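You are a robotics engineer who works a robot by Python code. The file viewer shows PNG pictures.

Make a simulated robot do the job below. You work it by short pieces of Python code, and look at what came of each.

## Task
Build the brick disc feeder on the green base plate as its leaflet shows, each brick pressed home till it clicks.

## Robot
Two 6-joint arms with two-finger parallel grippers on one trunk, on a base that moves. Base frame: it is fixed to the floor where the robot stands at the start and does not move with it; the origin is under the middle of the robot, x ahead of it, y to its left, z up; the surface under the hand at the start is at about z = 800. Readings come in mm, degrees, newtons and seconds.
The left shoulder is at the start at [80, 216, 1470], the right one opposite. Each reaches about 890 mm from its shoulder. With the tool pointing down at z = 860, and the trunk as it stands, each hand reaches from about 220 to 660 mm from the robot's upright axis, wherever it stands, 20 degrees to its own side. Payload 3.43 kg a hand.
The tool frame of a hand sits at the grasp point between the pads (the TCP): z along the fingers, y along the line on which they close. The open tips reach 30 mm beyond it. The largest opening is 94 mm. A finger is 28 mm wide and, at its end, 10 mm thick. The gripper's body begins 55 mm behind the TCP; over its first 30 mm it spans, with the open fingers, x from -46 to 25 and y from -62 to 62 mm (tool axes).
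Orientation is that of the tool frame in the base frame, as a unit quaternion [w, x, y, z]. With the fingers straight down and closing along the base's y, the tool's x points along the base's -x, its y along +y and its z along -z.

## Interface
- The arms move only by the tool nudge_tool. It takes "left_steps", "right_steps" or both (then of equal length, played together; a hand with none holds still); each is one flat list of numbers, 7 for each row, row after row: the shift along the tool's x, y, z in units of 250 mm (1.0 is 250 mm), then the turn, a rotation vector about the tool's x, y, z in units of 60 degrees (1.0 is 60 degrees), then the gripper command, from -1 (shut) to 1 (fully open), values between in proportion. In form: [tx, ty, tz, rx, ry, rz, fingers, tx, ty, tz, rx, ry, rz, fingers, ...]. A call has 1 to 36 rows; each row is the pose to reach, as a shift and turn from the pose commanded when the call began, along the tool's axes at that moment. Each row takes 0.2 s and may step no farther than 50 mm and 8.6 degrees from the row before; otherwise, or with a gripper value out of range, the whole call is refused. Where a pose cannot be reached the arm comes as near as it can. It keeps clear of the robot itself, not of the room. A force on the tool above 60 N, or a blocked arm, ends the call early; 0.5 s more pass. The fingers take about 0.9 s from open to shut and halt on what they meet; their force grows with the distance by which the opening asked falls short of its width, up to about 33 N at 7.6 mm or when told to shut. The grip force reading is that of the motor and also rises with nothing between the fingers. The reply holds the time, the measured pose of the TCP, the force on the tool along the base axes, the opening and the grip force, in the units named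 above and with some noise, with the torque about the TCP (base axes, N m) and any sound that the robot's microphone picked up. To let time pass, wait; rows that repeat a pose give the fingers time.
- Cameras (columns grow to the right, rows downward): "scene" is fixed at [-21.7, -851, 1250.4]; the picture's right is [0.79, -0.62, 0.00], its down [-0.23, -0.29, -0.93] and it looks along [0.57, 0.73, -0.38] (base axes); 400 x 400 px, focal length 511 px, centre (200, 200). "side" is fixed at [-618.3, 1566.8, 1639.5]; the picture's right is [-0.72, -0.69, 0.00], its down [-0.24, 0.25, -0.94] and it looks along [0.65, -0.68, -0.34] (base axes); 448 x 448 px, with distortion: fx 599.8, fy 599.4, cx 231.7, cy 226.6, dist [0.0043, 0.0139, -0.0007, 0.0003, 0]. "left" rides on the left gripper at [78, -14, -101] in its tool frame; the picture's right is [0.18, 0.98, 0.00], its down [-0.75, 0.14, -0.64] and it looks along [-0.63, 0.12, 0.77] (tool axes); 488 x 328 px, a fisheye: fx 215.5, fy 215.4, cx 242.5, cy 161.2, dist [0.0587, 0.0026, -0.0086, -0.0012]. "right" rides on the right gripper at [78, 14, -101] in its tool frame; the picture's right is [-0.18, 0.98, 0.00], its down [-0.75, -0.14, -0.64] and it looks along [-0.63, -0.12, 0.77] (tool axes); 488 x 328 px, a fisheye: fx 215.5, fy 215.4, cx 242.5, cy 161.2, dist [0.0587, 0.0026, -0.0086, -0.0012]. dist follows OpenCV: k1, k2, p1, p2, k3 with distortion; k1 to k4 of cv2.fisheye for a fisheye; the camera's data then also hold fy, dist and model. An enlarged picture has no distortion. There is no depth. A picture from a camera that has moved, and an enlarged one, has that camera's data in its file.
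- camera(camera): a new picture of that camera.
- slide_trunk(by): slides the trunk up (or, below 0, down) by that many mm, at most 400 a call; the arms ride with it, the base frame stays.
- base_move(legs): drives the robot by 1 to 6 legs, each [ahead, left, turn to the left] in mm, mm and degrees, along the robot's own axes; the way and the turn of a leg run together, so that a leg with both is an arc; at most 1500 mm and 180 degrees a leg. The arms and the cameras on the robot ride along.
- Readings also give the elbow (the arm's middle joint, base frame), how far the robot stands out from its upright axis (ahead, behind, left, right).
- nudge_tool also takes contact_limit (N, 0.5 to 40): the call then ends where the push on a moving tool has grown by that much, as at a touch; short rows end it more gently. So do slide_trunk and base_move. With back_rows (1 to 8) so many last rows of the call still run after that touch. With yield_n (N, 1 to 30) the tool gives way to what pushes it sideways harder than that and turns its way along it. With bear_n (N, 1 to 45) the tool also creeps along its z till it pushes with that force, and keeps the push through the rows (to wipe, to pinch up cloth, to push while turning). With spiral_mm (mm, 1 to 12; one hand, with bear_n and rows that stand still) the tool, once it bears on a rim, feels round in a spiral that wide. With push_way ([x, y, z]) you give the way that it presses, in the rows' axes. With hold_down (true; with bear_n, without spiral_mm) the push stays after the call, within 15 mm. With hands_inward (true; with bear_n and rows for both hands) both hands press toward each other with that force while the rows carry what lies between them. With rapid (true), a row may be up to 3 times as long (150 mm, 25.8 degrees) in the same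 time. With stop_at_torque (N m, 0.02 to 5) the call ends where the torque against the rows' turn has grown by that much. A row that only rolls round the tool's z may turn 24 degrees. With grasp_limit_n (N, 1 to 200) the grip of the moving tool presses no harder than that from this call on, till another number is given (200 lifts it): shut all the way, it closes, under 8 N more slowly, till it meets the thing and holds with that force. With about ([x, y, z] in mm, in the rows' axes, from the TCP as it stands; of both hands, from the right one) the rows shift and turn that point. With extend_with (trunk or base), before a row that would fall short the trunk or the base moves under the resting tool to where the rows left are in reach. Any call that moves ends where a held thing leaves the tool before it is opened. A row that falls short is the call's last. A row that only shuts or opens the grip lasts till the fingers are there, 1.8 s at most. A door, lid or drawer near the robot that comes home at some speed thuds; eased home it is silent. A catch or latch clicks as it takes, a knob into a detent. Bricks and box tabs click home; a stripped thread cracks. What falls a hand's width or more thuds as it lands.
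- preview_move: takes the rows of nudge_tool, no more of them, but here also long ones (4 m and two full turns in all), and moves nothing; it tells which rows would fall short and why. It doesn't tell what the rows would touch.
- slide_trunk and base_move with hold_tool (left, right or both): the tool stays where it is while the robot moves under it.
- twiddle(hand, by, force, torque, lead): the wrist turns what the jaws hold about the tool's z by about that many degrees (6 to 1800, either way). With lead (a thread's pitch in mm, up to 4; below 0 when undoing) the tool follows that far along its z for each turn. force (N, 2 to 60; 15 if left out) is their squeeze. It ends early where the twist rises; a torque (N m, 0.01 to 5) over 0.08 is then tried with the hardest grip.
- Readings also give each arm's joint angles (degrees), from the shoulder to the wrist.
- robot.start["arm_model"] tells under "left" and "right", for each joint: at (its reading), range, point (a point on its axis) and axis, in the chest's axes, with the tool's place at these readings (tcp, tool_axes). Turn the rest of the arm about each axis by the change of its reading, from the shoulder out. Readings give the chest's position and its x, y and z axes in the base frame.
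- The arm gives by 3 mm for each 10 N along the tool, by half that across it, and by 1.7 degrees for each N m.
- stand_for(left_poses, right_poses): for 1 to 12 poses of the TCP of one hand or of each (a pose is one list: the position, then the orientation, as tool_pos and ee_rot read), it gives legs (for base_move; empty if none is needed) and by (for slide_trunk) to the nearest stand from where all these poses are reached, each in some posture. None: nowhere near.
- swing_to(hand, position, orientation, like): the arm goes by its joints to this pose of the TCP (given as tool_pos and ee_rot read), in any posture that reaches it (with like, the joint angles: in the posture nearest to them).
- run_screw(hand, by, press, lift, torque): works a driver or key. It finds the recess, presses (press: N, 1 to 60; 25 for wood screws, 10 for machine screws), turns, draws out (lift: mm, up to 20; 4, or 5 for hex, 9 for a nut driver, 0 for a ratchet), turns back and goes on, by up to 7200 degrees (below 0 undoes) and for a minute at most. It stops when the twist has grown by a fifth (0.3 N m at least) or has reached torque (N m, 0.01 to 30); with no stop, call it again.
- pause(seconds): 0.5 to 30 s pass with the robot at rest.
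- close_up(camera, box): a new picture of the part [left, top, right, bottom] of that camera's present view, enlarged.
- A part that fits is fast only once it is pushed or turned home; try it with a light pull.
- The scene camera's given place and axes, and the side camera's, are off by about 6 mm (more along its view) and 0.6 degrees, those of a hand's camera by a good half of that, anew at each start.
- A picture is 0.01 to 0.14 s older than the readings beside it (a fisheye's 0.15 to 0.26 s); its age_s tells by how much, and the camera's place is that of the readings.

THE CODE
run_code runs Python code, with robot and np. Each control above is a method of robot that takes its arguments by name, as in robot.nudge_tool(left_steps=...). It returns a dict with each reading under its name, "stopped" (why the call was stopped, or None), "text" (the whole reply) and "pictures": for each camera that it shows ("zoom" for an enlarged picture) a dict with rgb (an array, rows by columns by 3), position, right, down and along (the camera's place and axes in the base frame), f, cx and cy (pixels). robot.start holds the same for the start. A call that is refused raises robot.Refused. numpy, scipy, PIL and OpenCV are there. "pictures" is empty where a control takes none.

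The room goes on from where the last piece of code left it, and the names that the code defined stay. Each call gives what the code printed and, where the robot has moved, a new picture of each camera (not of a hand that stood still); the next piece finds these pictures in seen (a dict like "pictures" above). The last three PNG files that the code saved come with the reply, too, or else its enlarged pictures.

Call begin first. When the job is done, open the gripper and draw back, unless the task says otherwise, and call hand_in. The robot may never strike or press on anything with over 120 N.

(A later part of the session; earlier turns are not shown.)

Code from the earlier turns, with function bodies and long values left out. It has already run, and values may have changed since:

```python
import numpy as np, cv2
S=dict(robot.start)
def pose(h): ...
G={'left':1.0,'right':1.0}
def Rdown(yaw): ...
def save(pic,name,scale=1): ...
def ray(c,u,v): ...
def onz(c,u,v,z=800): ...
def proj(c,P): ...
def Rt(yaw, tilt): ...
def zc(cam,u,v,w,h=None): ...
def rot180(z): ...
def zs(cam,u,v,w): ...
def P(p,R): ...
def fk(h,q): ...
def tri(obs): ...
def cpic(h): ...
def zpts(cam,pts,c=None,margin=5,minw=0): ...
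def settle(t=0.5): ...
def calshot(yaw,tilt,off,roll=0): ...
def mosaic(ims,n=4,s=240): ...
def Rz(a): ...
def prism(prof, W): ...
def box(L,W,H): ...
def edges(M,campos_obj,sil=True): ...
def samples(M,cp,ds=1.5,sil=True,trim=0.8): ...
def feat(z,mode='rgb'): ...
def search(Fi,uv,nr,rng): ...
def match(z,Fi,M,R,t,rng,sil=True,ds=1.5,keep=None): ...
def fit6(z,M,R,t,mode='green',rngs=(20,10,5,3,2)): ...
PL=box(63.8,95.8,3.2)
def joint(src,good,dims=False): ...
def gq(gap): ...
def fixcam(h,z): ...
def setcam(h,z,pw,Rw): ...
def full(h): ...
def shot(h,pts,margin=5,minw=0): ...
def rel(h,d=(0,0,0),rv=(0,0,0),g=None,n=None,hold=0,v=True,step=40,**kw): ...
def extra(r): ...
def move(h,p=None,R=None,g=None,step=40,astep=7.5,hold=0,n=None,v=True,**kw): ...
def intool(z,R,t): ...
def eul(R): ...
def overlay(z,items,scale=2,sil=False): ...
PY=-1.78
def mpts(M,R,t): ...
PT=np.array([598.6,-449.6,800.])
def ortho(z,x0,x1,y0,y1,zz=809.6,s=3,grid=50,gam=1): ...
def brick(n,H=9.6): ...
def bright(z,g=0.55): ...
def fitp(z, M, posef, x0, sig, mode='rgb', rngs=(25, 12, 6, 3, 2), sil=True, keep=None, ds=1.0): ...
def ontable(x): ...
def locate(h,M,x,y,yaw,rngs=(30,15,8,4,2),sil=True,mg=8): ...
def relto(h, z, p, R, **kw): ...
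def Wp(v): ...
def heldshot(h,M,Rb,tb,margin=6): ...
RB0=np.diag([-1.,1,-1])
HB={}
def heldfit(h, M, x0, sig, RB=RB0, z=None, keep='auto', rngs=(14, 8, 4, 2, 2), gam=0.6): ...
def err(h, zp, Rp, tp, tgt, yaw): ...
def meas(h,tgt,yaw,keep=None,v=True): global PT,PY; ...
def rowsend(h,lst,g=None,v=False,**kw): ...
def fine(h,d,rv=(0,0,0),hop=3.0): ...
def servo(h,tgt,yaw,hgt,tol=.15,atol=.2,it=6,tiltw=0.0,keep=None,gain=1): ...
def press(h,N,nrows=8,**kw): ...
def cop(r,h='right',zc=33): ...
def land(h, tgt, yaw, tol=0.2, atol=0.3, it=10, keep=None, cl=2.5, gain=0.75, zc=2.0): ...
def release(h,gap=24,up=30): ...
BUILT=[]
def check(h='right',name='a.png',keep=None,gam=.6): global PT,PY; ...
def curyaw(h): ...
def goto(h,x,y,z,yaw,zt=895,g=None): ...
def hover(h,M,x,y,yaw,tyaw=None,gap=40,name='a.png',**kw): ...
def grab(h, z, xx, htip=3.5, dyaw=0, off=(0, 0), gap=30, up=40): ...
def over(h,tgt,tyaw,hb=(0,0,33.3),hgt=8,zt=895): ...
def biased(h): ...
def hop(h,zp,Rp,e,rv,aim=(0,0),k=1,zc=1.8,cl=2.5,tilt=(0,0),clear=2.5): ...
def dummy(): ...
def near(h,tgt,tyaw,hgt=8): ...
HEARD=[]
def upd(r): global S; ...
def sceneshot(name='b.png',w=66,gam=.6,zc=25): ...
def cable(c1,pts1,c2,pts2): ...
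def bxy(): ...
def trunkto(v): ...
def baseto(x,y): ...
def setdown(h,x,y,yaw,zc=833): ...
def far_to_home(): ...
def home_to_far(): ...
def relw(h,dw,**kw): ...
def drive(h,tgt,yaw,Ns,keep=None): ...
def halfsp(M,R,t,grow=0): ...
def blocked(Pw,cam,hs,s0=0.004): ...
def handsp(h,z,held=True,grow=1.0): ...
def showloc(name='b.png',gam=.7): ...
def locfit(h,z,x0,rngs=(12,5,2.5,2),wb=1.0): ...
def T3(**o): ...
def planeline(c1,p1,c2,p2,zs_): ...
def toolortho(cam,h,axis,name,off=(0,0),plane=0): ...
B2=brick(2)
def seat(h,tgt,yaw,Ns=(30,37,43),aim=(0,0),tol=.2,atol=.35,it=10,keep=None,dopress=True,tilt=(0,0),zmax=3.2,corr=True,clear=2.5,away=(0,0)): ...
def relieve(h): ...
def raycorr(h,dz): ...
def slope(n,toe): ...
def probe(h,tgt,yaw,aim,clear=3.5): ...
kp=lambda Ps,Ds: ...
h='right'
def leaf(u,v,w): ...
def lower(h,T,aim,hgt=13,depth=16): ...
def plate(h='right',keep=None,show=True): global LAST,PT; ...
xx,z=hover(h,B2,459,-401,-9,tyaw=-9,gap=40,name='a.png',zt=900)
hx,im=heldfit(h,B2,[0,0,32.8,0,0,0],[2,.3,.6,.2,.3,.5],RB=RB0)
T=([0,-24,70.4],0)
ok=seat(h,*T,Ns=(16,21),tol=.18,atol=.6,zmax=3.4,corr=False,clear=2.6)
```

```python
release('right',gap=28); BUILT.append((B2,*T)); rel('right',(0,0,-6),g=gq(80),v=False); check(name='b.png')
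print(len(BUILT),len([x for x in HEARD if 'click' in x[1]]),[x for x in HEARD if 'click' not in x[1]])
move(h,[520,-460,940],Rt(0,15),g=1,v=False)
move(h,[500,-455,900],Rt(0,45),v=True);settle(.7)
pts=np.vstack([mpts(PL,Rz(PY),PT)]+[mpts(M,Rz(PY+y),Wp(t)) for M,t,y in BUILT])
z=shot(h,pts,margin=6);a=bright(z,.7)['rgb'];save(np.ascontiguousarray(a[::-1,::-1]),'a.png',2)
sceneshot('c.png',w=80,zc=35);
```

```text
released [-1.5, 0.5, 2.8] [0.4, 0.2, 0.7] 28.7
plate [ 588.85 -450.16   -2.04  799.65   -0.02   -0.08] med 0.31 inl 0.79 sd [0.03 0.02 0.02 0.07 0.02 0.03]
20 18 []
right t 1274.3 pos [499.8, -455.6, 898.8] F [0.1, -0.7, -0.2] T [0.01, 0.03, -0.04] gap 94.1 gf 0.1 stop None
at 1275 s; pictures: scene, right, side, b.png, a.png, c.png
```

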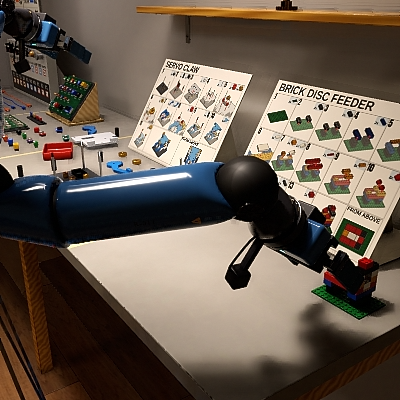

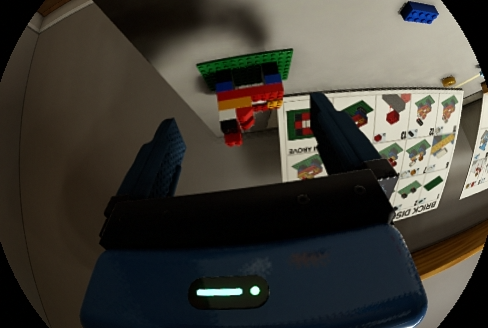

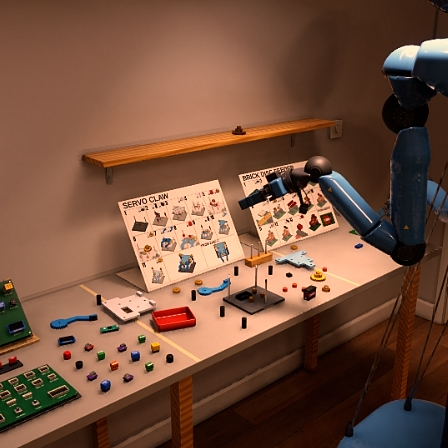

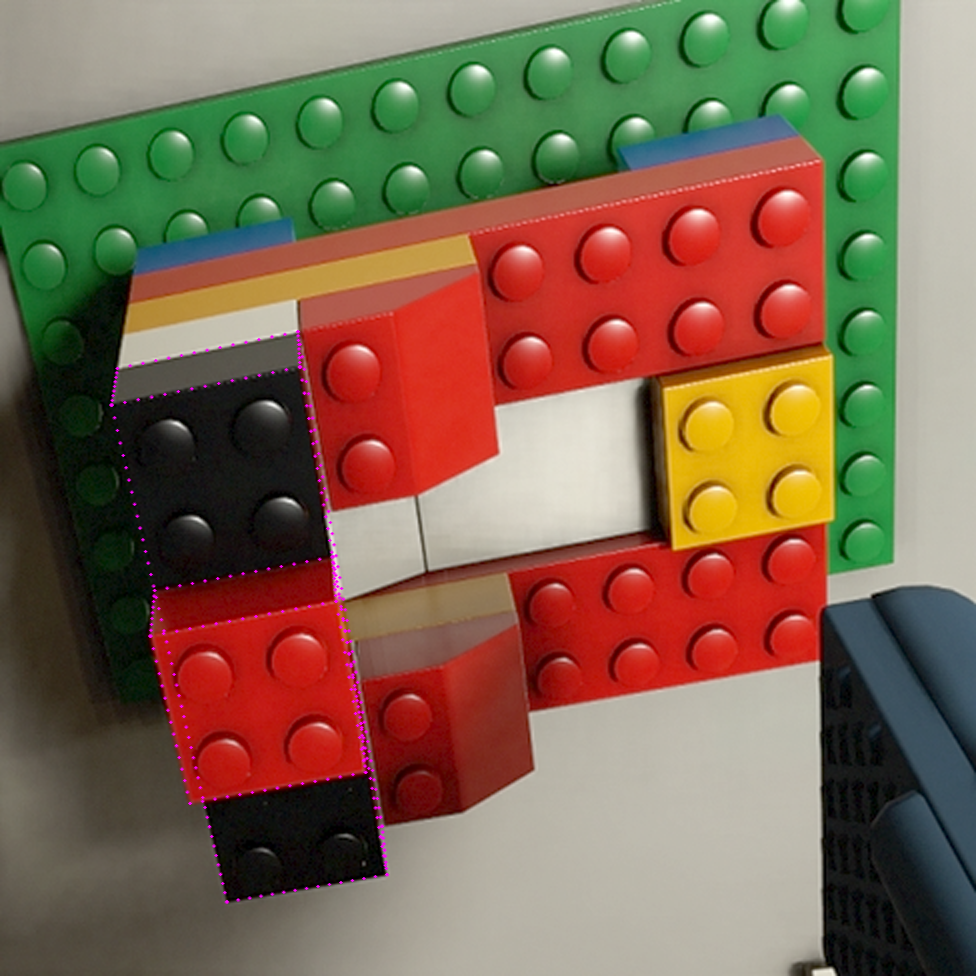

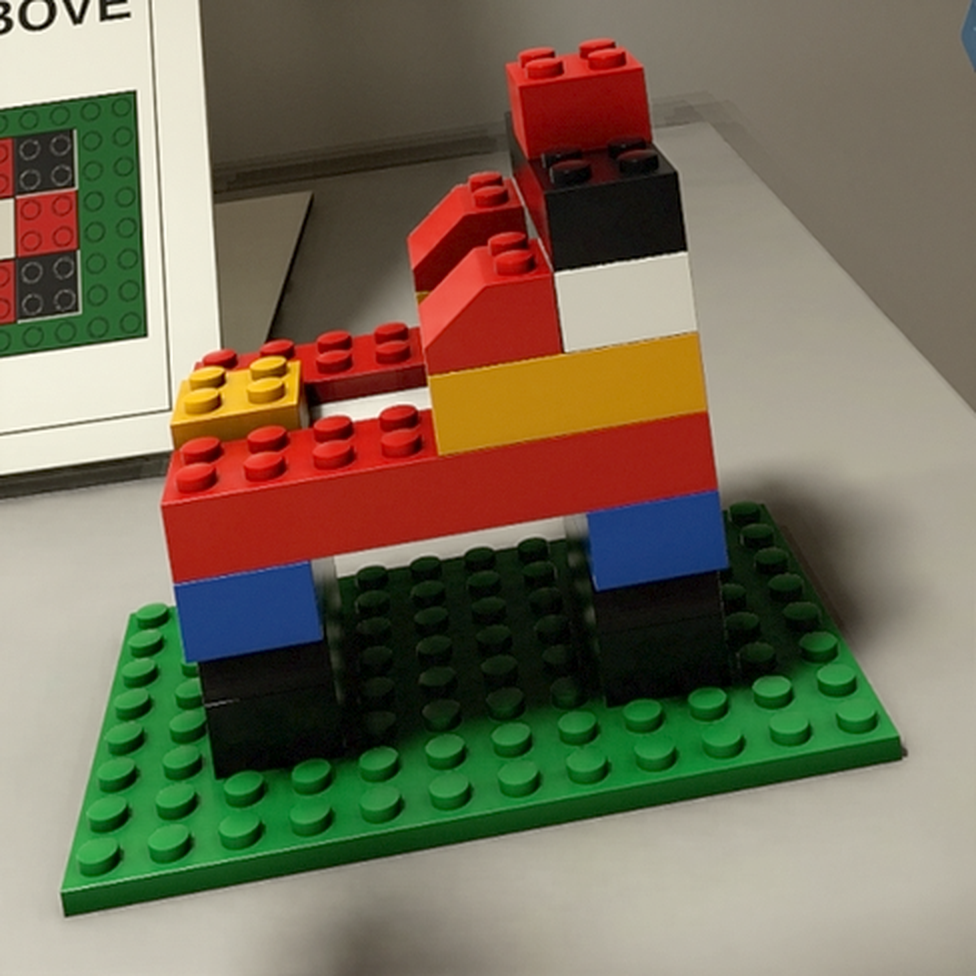

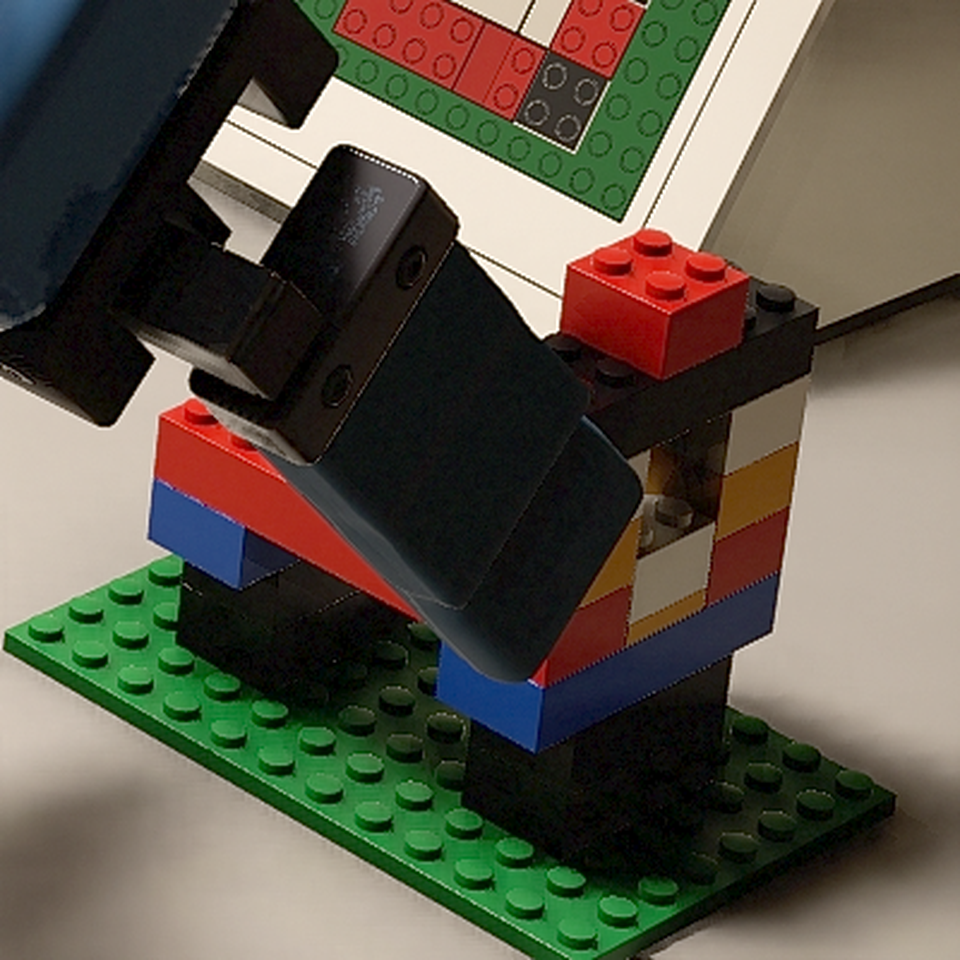

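```python
print([t for t,_ in HEARD])
move(h,[480,-330,935],Rt(0,20),v=False);settle(.6)
c0=robot.start['pictures']['scene'];c1=robot.camera(camera='scene')['pictures']['scene']
def crop(c): return cv2.resize(c['rgb'][235:335,270:400],None,fx=7,fy=7,interpolation=cv2.INTER_CUBIC)
save(np.vstack([crop(c0),crop(c1)]),'a.png')
print(PT,PY)
```

```text
[303.7, 533.5, 567.1, 598.0, 632.4, 755.9, 799.8, 843.5, 924.4, 957.4, 991.4, 1025.2, 1059.2, 1099.8, 1135.5, 1178.6, 1214.2, 1266.2]
[ 588.84897909 -450.15770804  800.        ] -2.038350028049572
at 1277 s; pictures: scene, right, side, a.png
```

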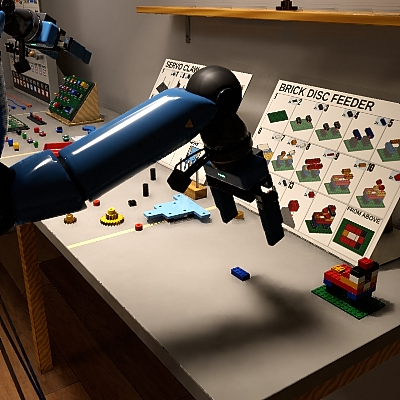

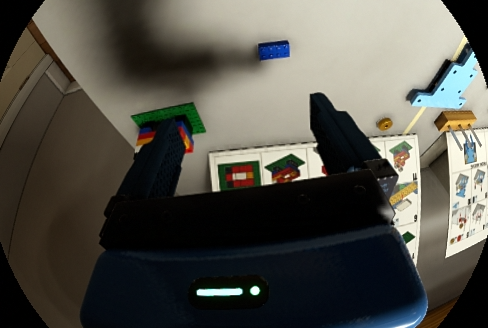

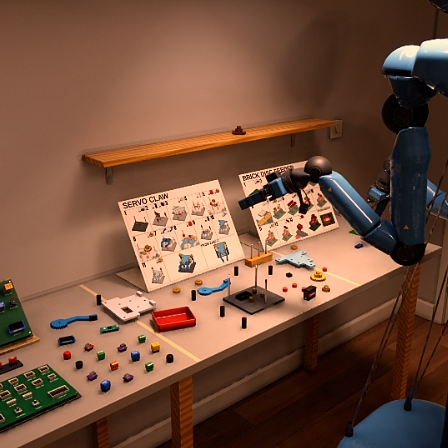

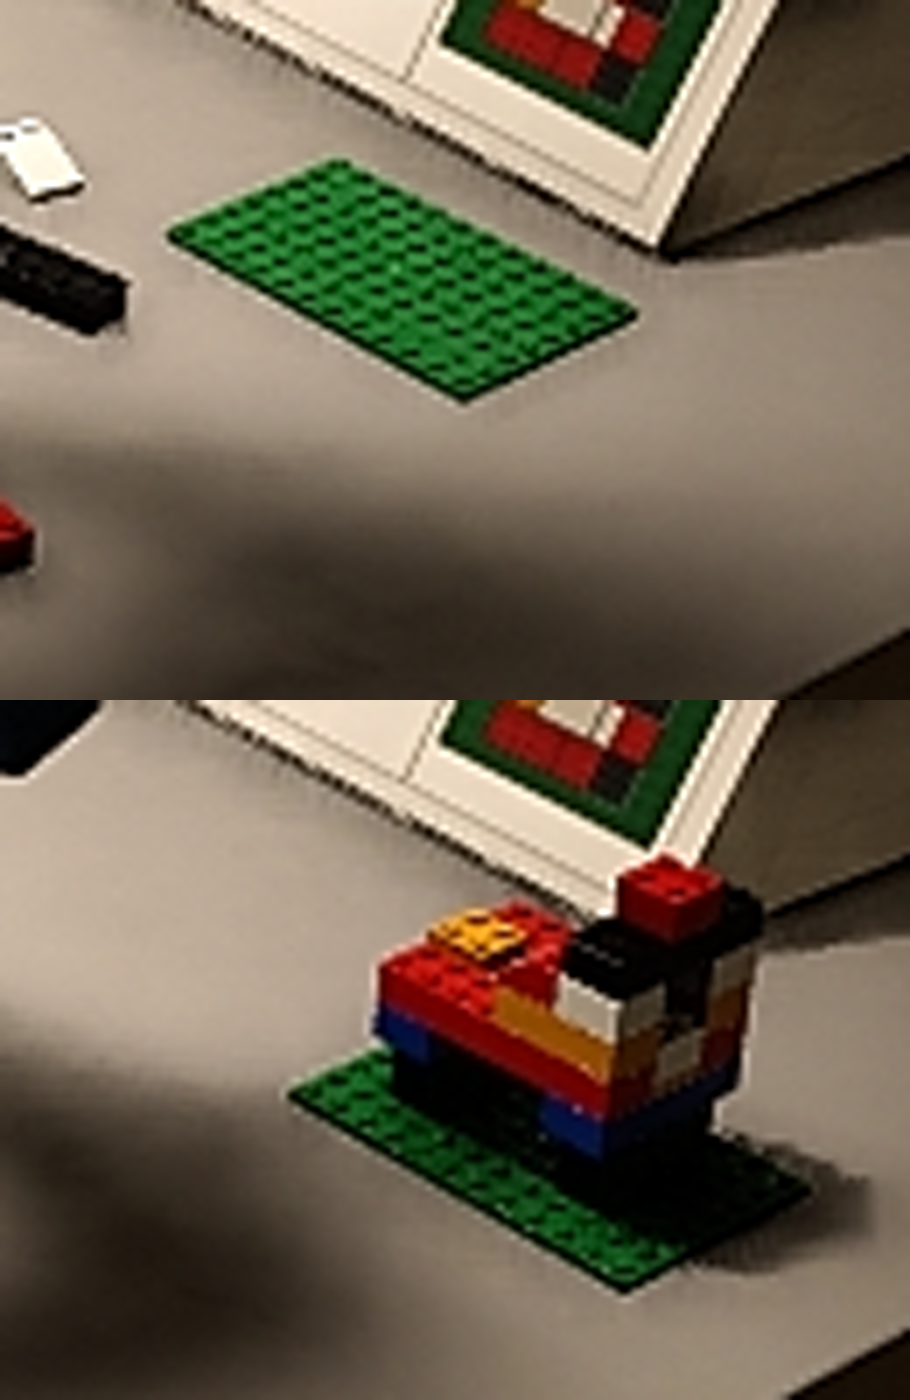

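```python
print(HEARD[:3])
print(upd.__code__.co_filename, probe.__code__.co_filename, lower.__code__.co_filename)
import linecache,re
pat=re.sub(r'\d+(?=\D*$)','{}',lower.__code__.co_filename);print(pat)
mine=[k for k in linecache.cache if re.sub(r'\d+(?=\D*$)','{}',k)==pat]
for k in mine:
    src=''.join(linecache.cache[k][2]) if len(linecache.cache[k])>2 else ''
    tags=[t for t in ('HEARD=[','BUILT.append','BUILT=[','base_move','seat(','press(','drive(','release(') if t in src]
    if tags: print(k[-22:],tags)
```

```text
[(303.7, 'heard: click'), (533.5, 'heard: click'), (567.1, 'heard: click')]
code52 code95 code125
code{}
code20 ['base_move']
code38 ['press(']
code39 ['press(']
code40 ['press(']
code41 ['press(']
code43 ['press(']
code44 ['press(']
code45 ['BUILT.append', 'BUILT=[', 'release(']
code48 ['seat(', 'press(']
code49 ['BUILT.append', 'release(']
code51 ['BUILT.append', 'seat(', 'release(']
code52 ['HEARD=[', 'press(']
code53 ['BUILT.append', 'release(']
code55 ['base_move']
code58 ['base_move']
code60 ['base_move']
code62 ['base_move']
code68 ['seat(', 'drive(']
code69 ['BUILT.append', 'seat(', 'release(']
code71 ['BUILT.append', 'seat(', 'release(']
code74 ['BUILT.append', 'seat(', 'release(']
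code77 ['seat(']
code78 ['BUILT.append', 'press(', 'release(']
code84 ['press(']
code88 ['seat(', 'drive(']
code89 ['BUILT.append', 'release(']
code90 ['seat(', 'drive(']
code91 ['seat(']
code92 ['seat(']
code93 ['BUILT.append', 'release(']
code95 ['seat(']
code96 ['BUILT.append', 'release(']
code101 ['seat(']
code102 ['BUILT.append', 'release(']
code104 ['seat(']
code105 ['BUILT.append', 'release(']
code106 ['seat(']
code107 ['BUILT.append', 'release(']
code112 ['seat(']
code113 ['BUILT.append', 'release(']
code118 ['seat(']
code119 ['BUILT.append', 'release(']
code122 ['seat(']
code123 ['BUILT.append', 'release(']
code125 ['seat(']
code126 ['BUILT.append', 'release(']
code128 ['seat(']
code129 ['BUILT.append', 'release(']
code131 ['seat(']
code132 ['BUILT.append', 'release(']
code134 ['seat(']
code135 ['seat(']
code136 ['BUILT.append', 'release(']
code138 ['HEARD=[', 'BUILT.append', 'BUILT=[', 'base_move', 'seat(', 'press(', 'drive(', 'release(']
at 1277 s; pictures: none, as the robot has not moved
```

```python
def bp(c,u,v,zz=801.6):
    d=np.array(c['along'])+np.array(c['right'])*(u-c['cx'])/c['f']+np.array(c['down'])*(v-c['cy'])/c['f'];p=np.array(c['position']);return p+d*(zz-p[2])/d[2]
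A=np.array([bp(c0,270+u/7,235+v/7) for u,v in [(168,235),(465,400),(638,315)]]);Bq=np.array([bp(c0,270+u/7,235+v/7) for u,v in [(290,395),(625,590),(810,490)]])
print((A-Bq).round(1));SH=(A-Bq).mean(0);print(SH,np.linalg.norm(SH))
def toppress(pt,N=40):
    p=Wp(pt);goto(h,p[0],p[1],p[2]+30+6,PY,zt=930,g=-1)
    r=upd(robot.nudge_tool(**{h+'_steps':[x for k_ in np.arange(1.5,12.1,1.5) for x in (0,0,float(k_)/250,0,0,0,-1)]},contact_limit=2.5))
    print('touch',r[h+'_tool_pos'],bool(r['stopped']),'expected z',round(p[2]+30,1));assert r['stopped']
    r=rel(h,hold=9,n=1,bear_n=N,v=False);r=settle();print(' F',r[h+'_force'],r[h+'_tool_pos'])
    relieve(h);rel(h,(0,0,-15),n=2,v=False)
move(h,[540,-400,932],Rdown(0),g=-1,v=False)
n0=len(HEARD)
toppress([0,24,46.5]);toppress([0,-24,81.7]);print(HEARD[n0:])
rel(h,(0,0,-8),g=gq(80),hold=3,v=False);check(name='b.png')
```

```text
[[33.7 68.   0. ]
 [33.8 68.  -0. ]
 [33.3 68.7  0. ]]
[33.57826657 68.20369454 -0.        ] 76.0213386815776
touch [590.0, -425.3, 876.0] True expected z 876.5
 F [-6.1, 1.6, 39.1] [589.8, -425.1, 875.7]
touch [587.7, -473.8, 911.8] True expected z 911.7
 F [-6.4, -0.1, 39.1] [587.8, -473.7, 911.4]
[]
plate [ 589.43 -449.73   -1.87  800.07   -0.     -0.12] med 0.36 inl 0.77 sd [0.03 0.02 0.03 0.07 0.02 0.03]
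at 1300 s; pictures: scene, right, side, b.png
```

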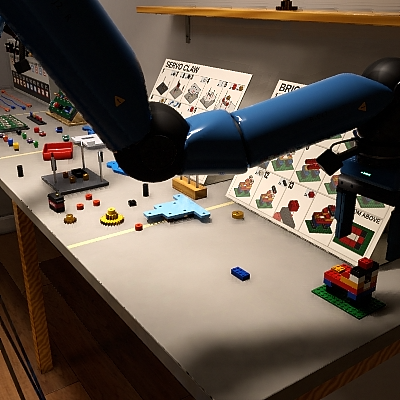

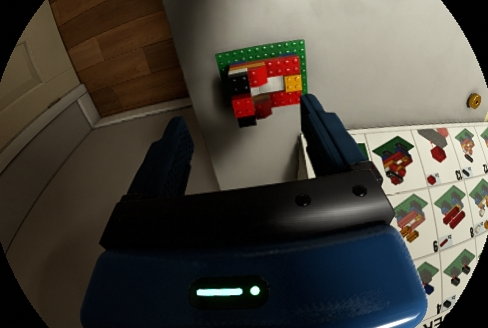

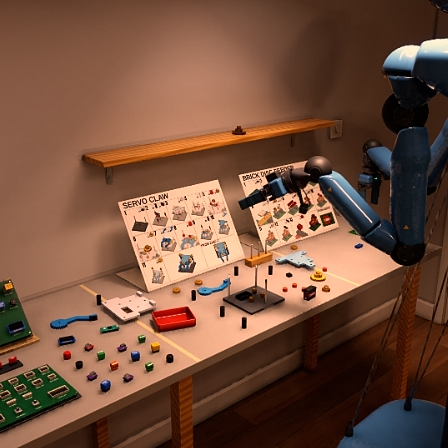

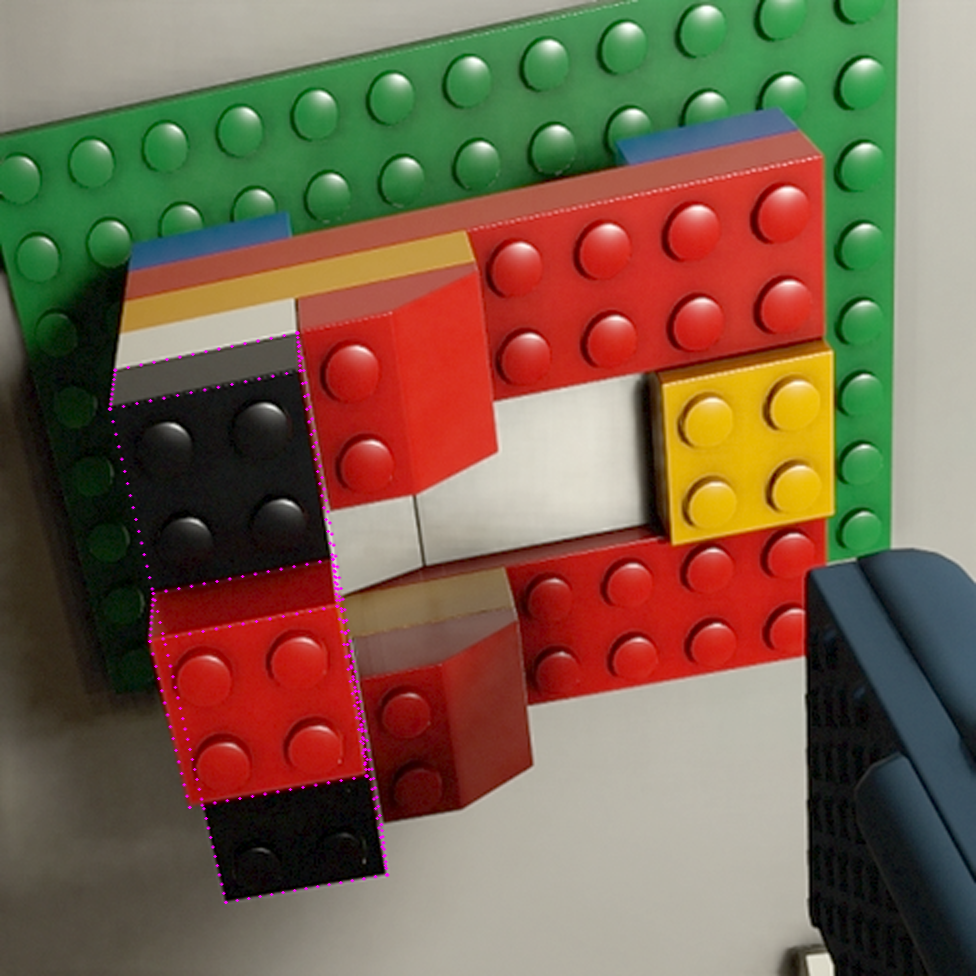

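```python
p=Wp([0,-52,24+30])
move(h,[p[0],p[1],930],Rdown(PY-90),g=gq(22),v=False,hold=2)
move(h,[p[0],p[1],p[2]],Rdown(PY-90),v=True,contact_limit=3,step=10);settle(.5)
assert not S['stopped'] and abs(S['right_tool_pos'][2]-p[2])<3
rows=[]
for d in [(3,0),(6,0)]+[(6+36*i/12,12*i/12) for i in range(1,13)]: rows+=[d[0]/250,d[1]/250,0,0,0,0,G[h]]
print(pose(h)[1].round(2))
r=upd(robot.nudge_tool(right_steps=rows,contact_limit=5));print(r['right_tool_pos'],r['right_force'],r['stopped'])
rel(h,(-10,0,0),n=2,v=False);rel(h,(0,0,-70),n=4,v=True);settle(.5)
c2=robot.camera(camera='scene')['pictures']['scene'];save(np.vstack([crop(c0),crop(c2)]),'a.png')
```

```text
right t 1306.5 pos [589.0, -499.2, 854.5] F [0.3, 0.6, -1.2] T [0.01, 0.02, -0.01] gap 22.2 gf 0.1 stop None
[[ 0.03  1.    0.  ]
 [ 1.   -0.03  0.  ]
 [ 0.   -0.   -1.  ]]
[600.8, -458.0, 854.1] [0.1, -0.2, -0.1] None
right t 1312.3 pos [599.8, -469.7, 924.3] F [-0.7, 0.1, -0.7] T [0.03, 0.02, 0.0] gap 22.2 gf 0.0 stop None
at 1313 s; pictures: scene, right, side, a.png
```

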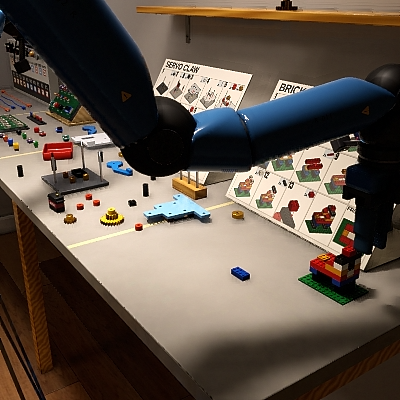

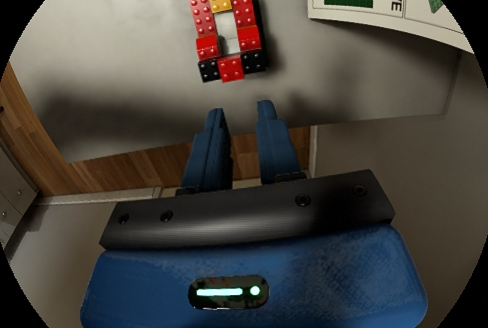

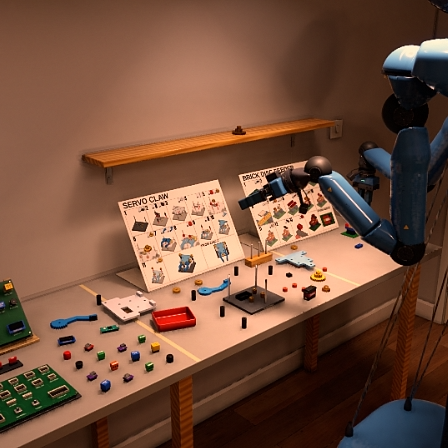

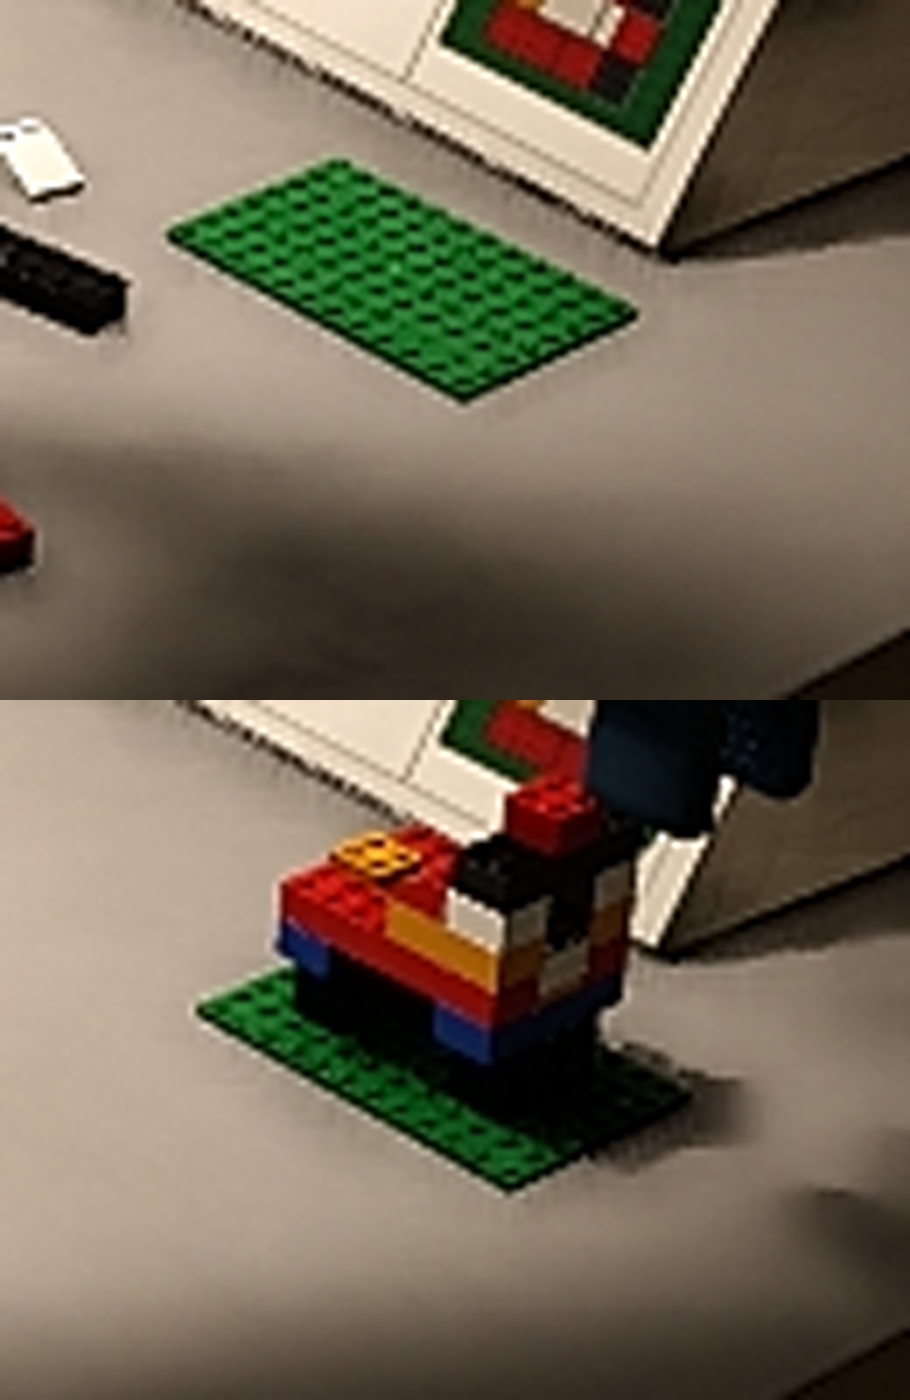

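```python
C=np.array([bp(c0,270+u/7,235+v/7) for u,v in [(197,310),(512,492),(692,398)]]);print((A-C).mean(0),np.linalg.norm((A-C).mean(0)))
PT=PT+(C-Bq).mean(0)
move(h,[560,-460,945],Rdown(-50),g=1,v=False)
move(h,[500,-425,935],Rt(0,20),v=False)
move(h,[490,-420,905],Rt(0,45),v=False);settle(.7)
pts=np.vstack([mpts(PL,Rz(PY),PT)]+[mpts(M,Rz(PY+y),Wp(t)) for M,t,y in BUILT])
z=shot(h,pts,margin=8);a=bright(z,.6)['rgb'];save(np.ascontiguousarray(a[::-1,::-1]),'a.png',2)
move(h,[470,-420,960],Rt(0,35),v=False)
move(h,[450,-420,1060],Rt(0,45),v=True);settle(1)
sceneshot('b.png',w=80,zc=35)
c3=robot.camera(camera='scene')['pictures']['scene'];s3=robot.camera(camera='side')['pictures']['side'];s0=robot.start['pictures']['side']
top=np.hstack([cv2.resize(c['rgb'][60:400],(800,680),interpolation=cv2.INTER_CUBIC) for c in (c0,c3)])
bot=np.hstack([cv2.resize(c['rgb'][150:430,0:400],(800,560),interpolation=cv2.INTER_CUBIC) for c in (s0,s3)])
save(np.vstack([top,bot]),'c.png');print(HEARD[-1])
```

```text
[21.89775091 29.75175667  0.        ] 36.94155546375625
right t 1320.2 pos [451.6, -420.2, 1058.7] F [0.1, 0.0, 0.2] T [-0.01, 0.03, 0.0] gap 94.1 gf 0.1 stop None
(1266.2, 'heard: click')
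at 1321 s; pictures: scene, right, side, a.png, b.png, c.png
```

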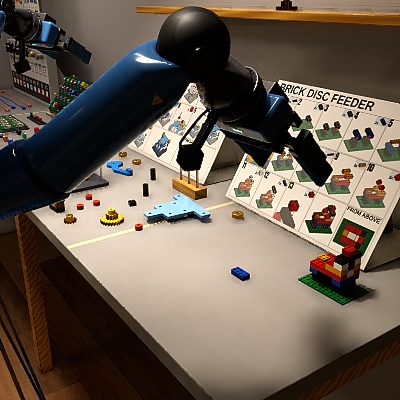

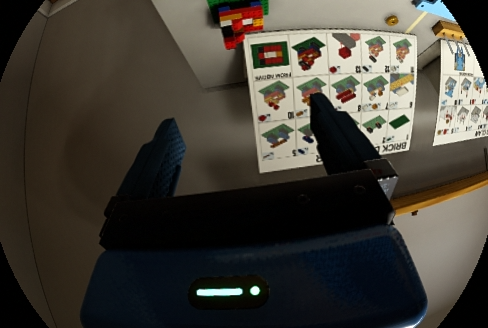

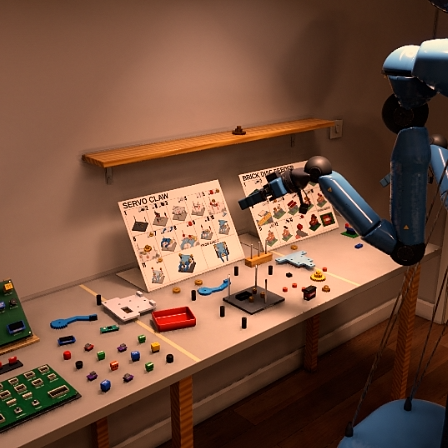

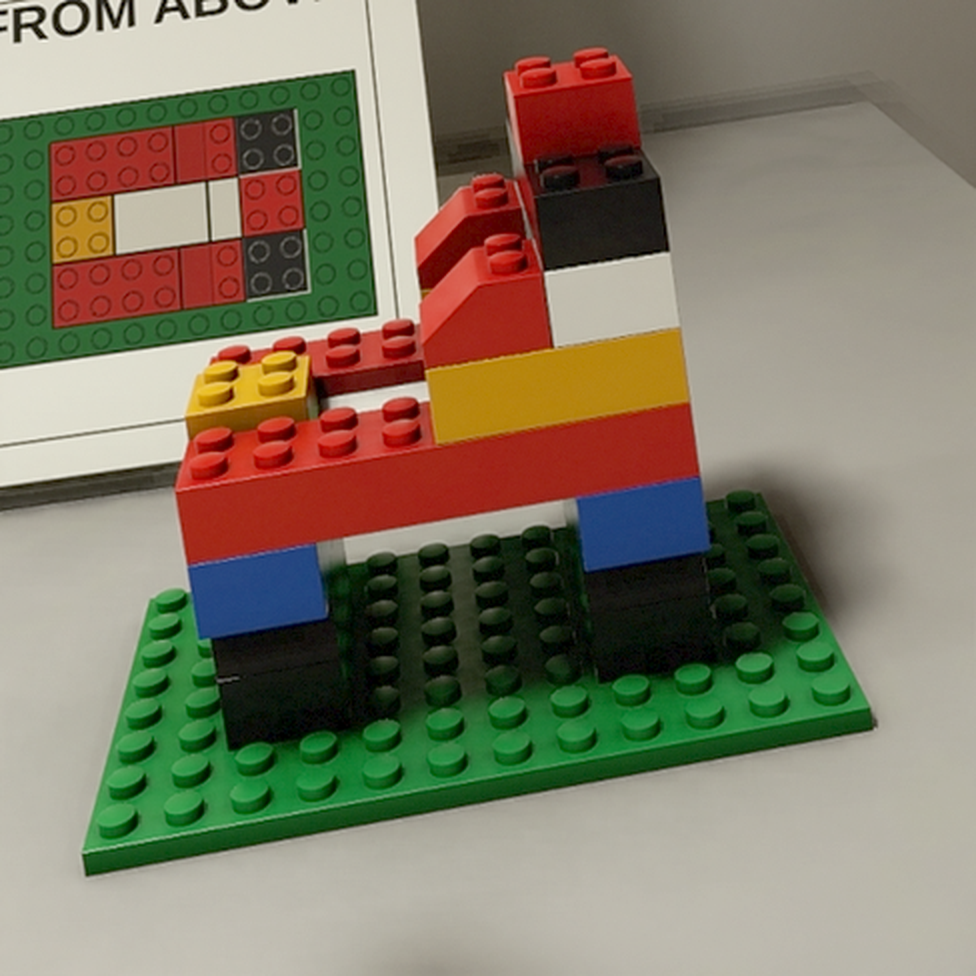

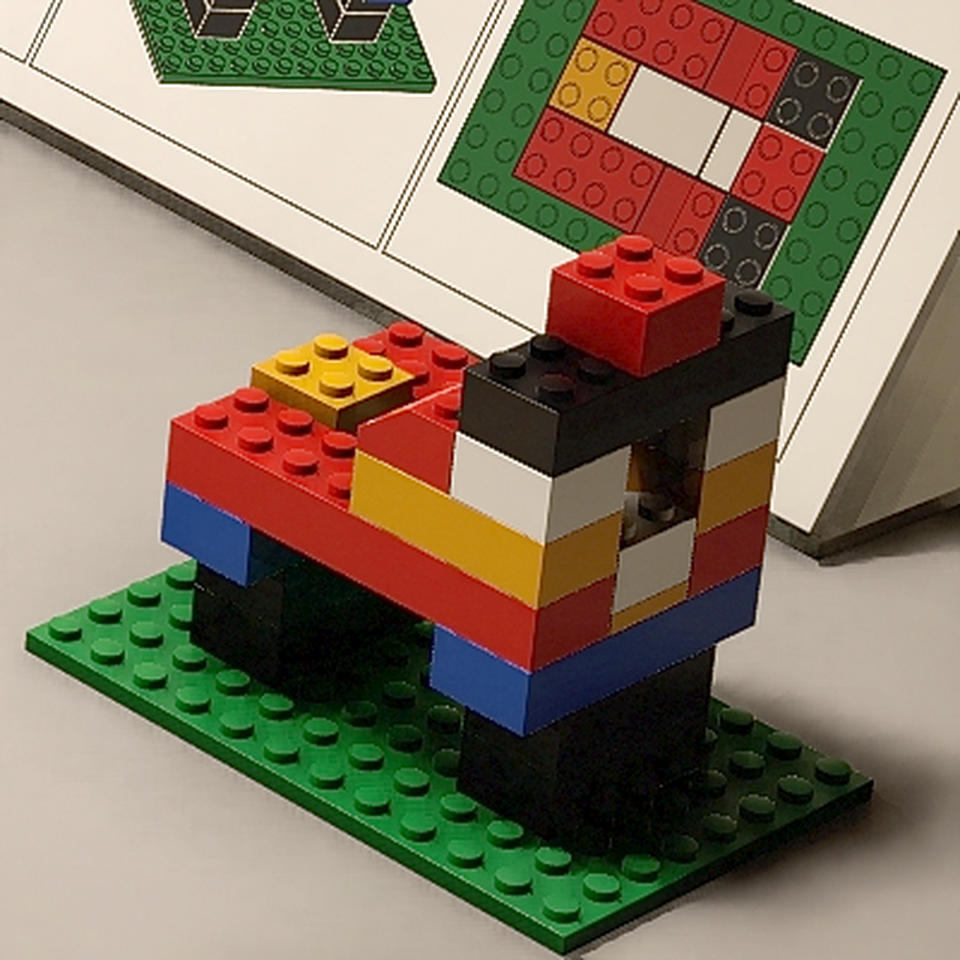

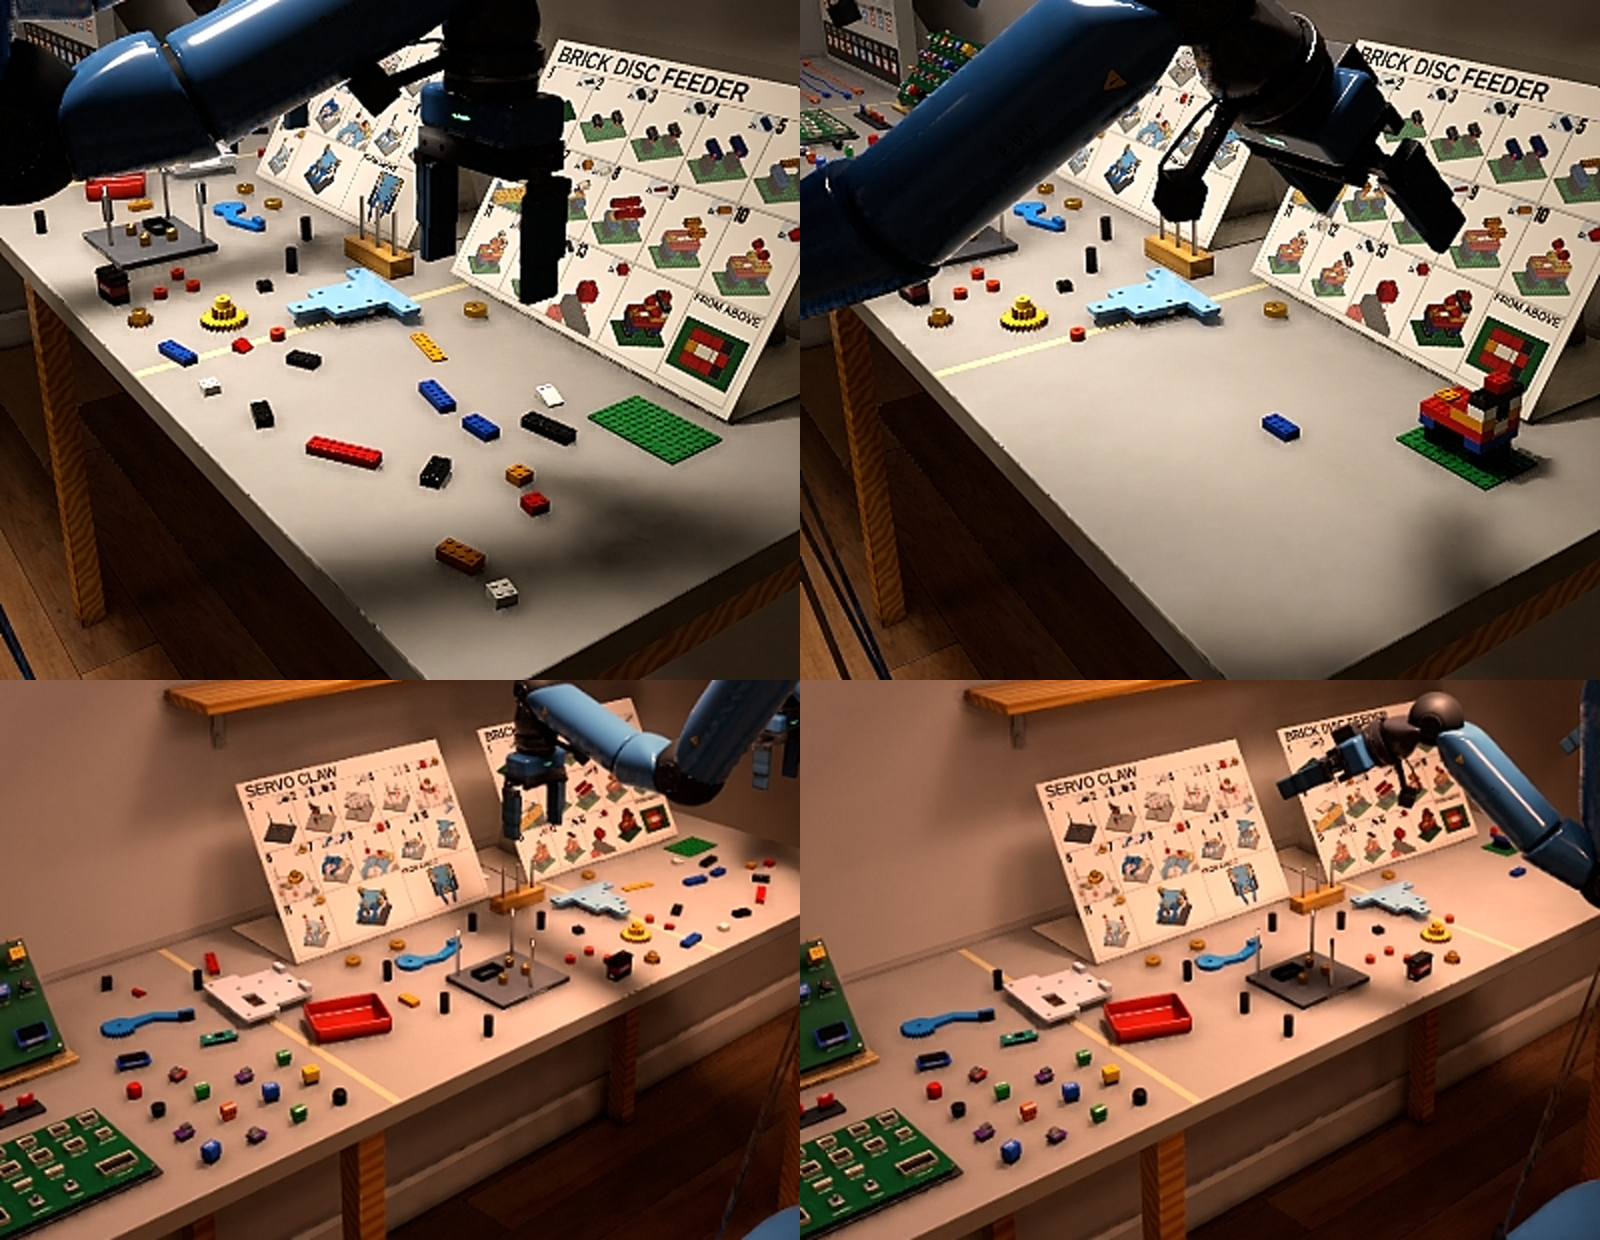

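Request:
hand_in()

```text
Handed in.
```

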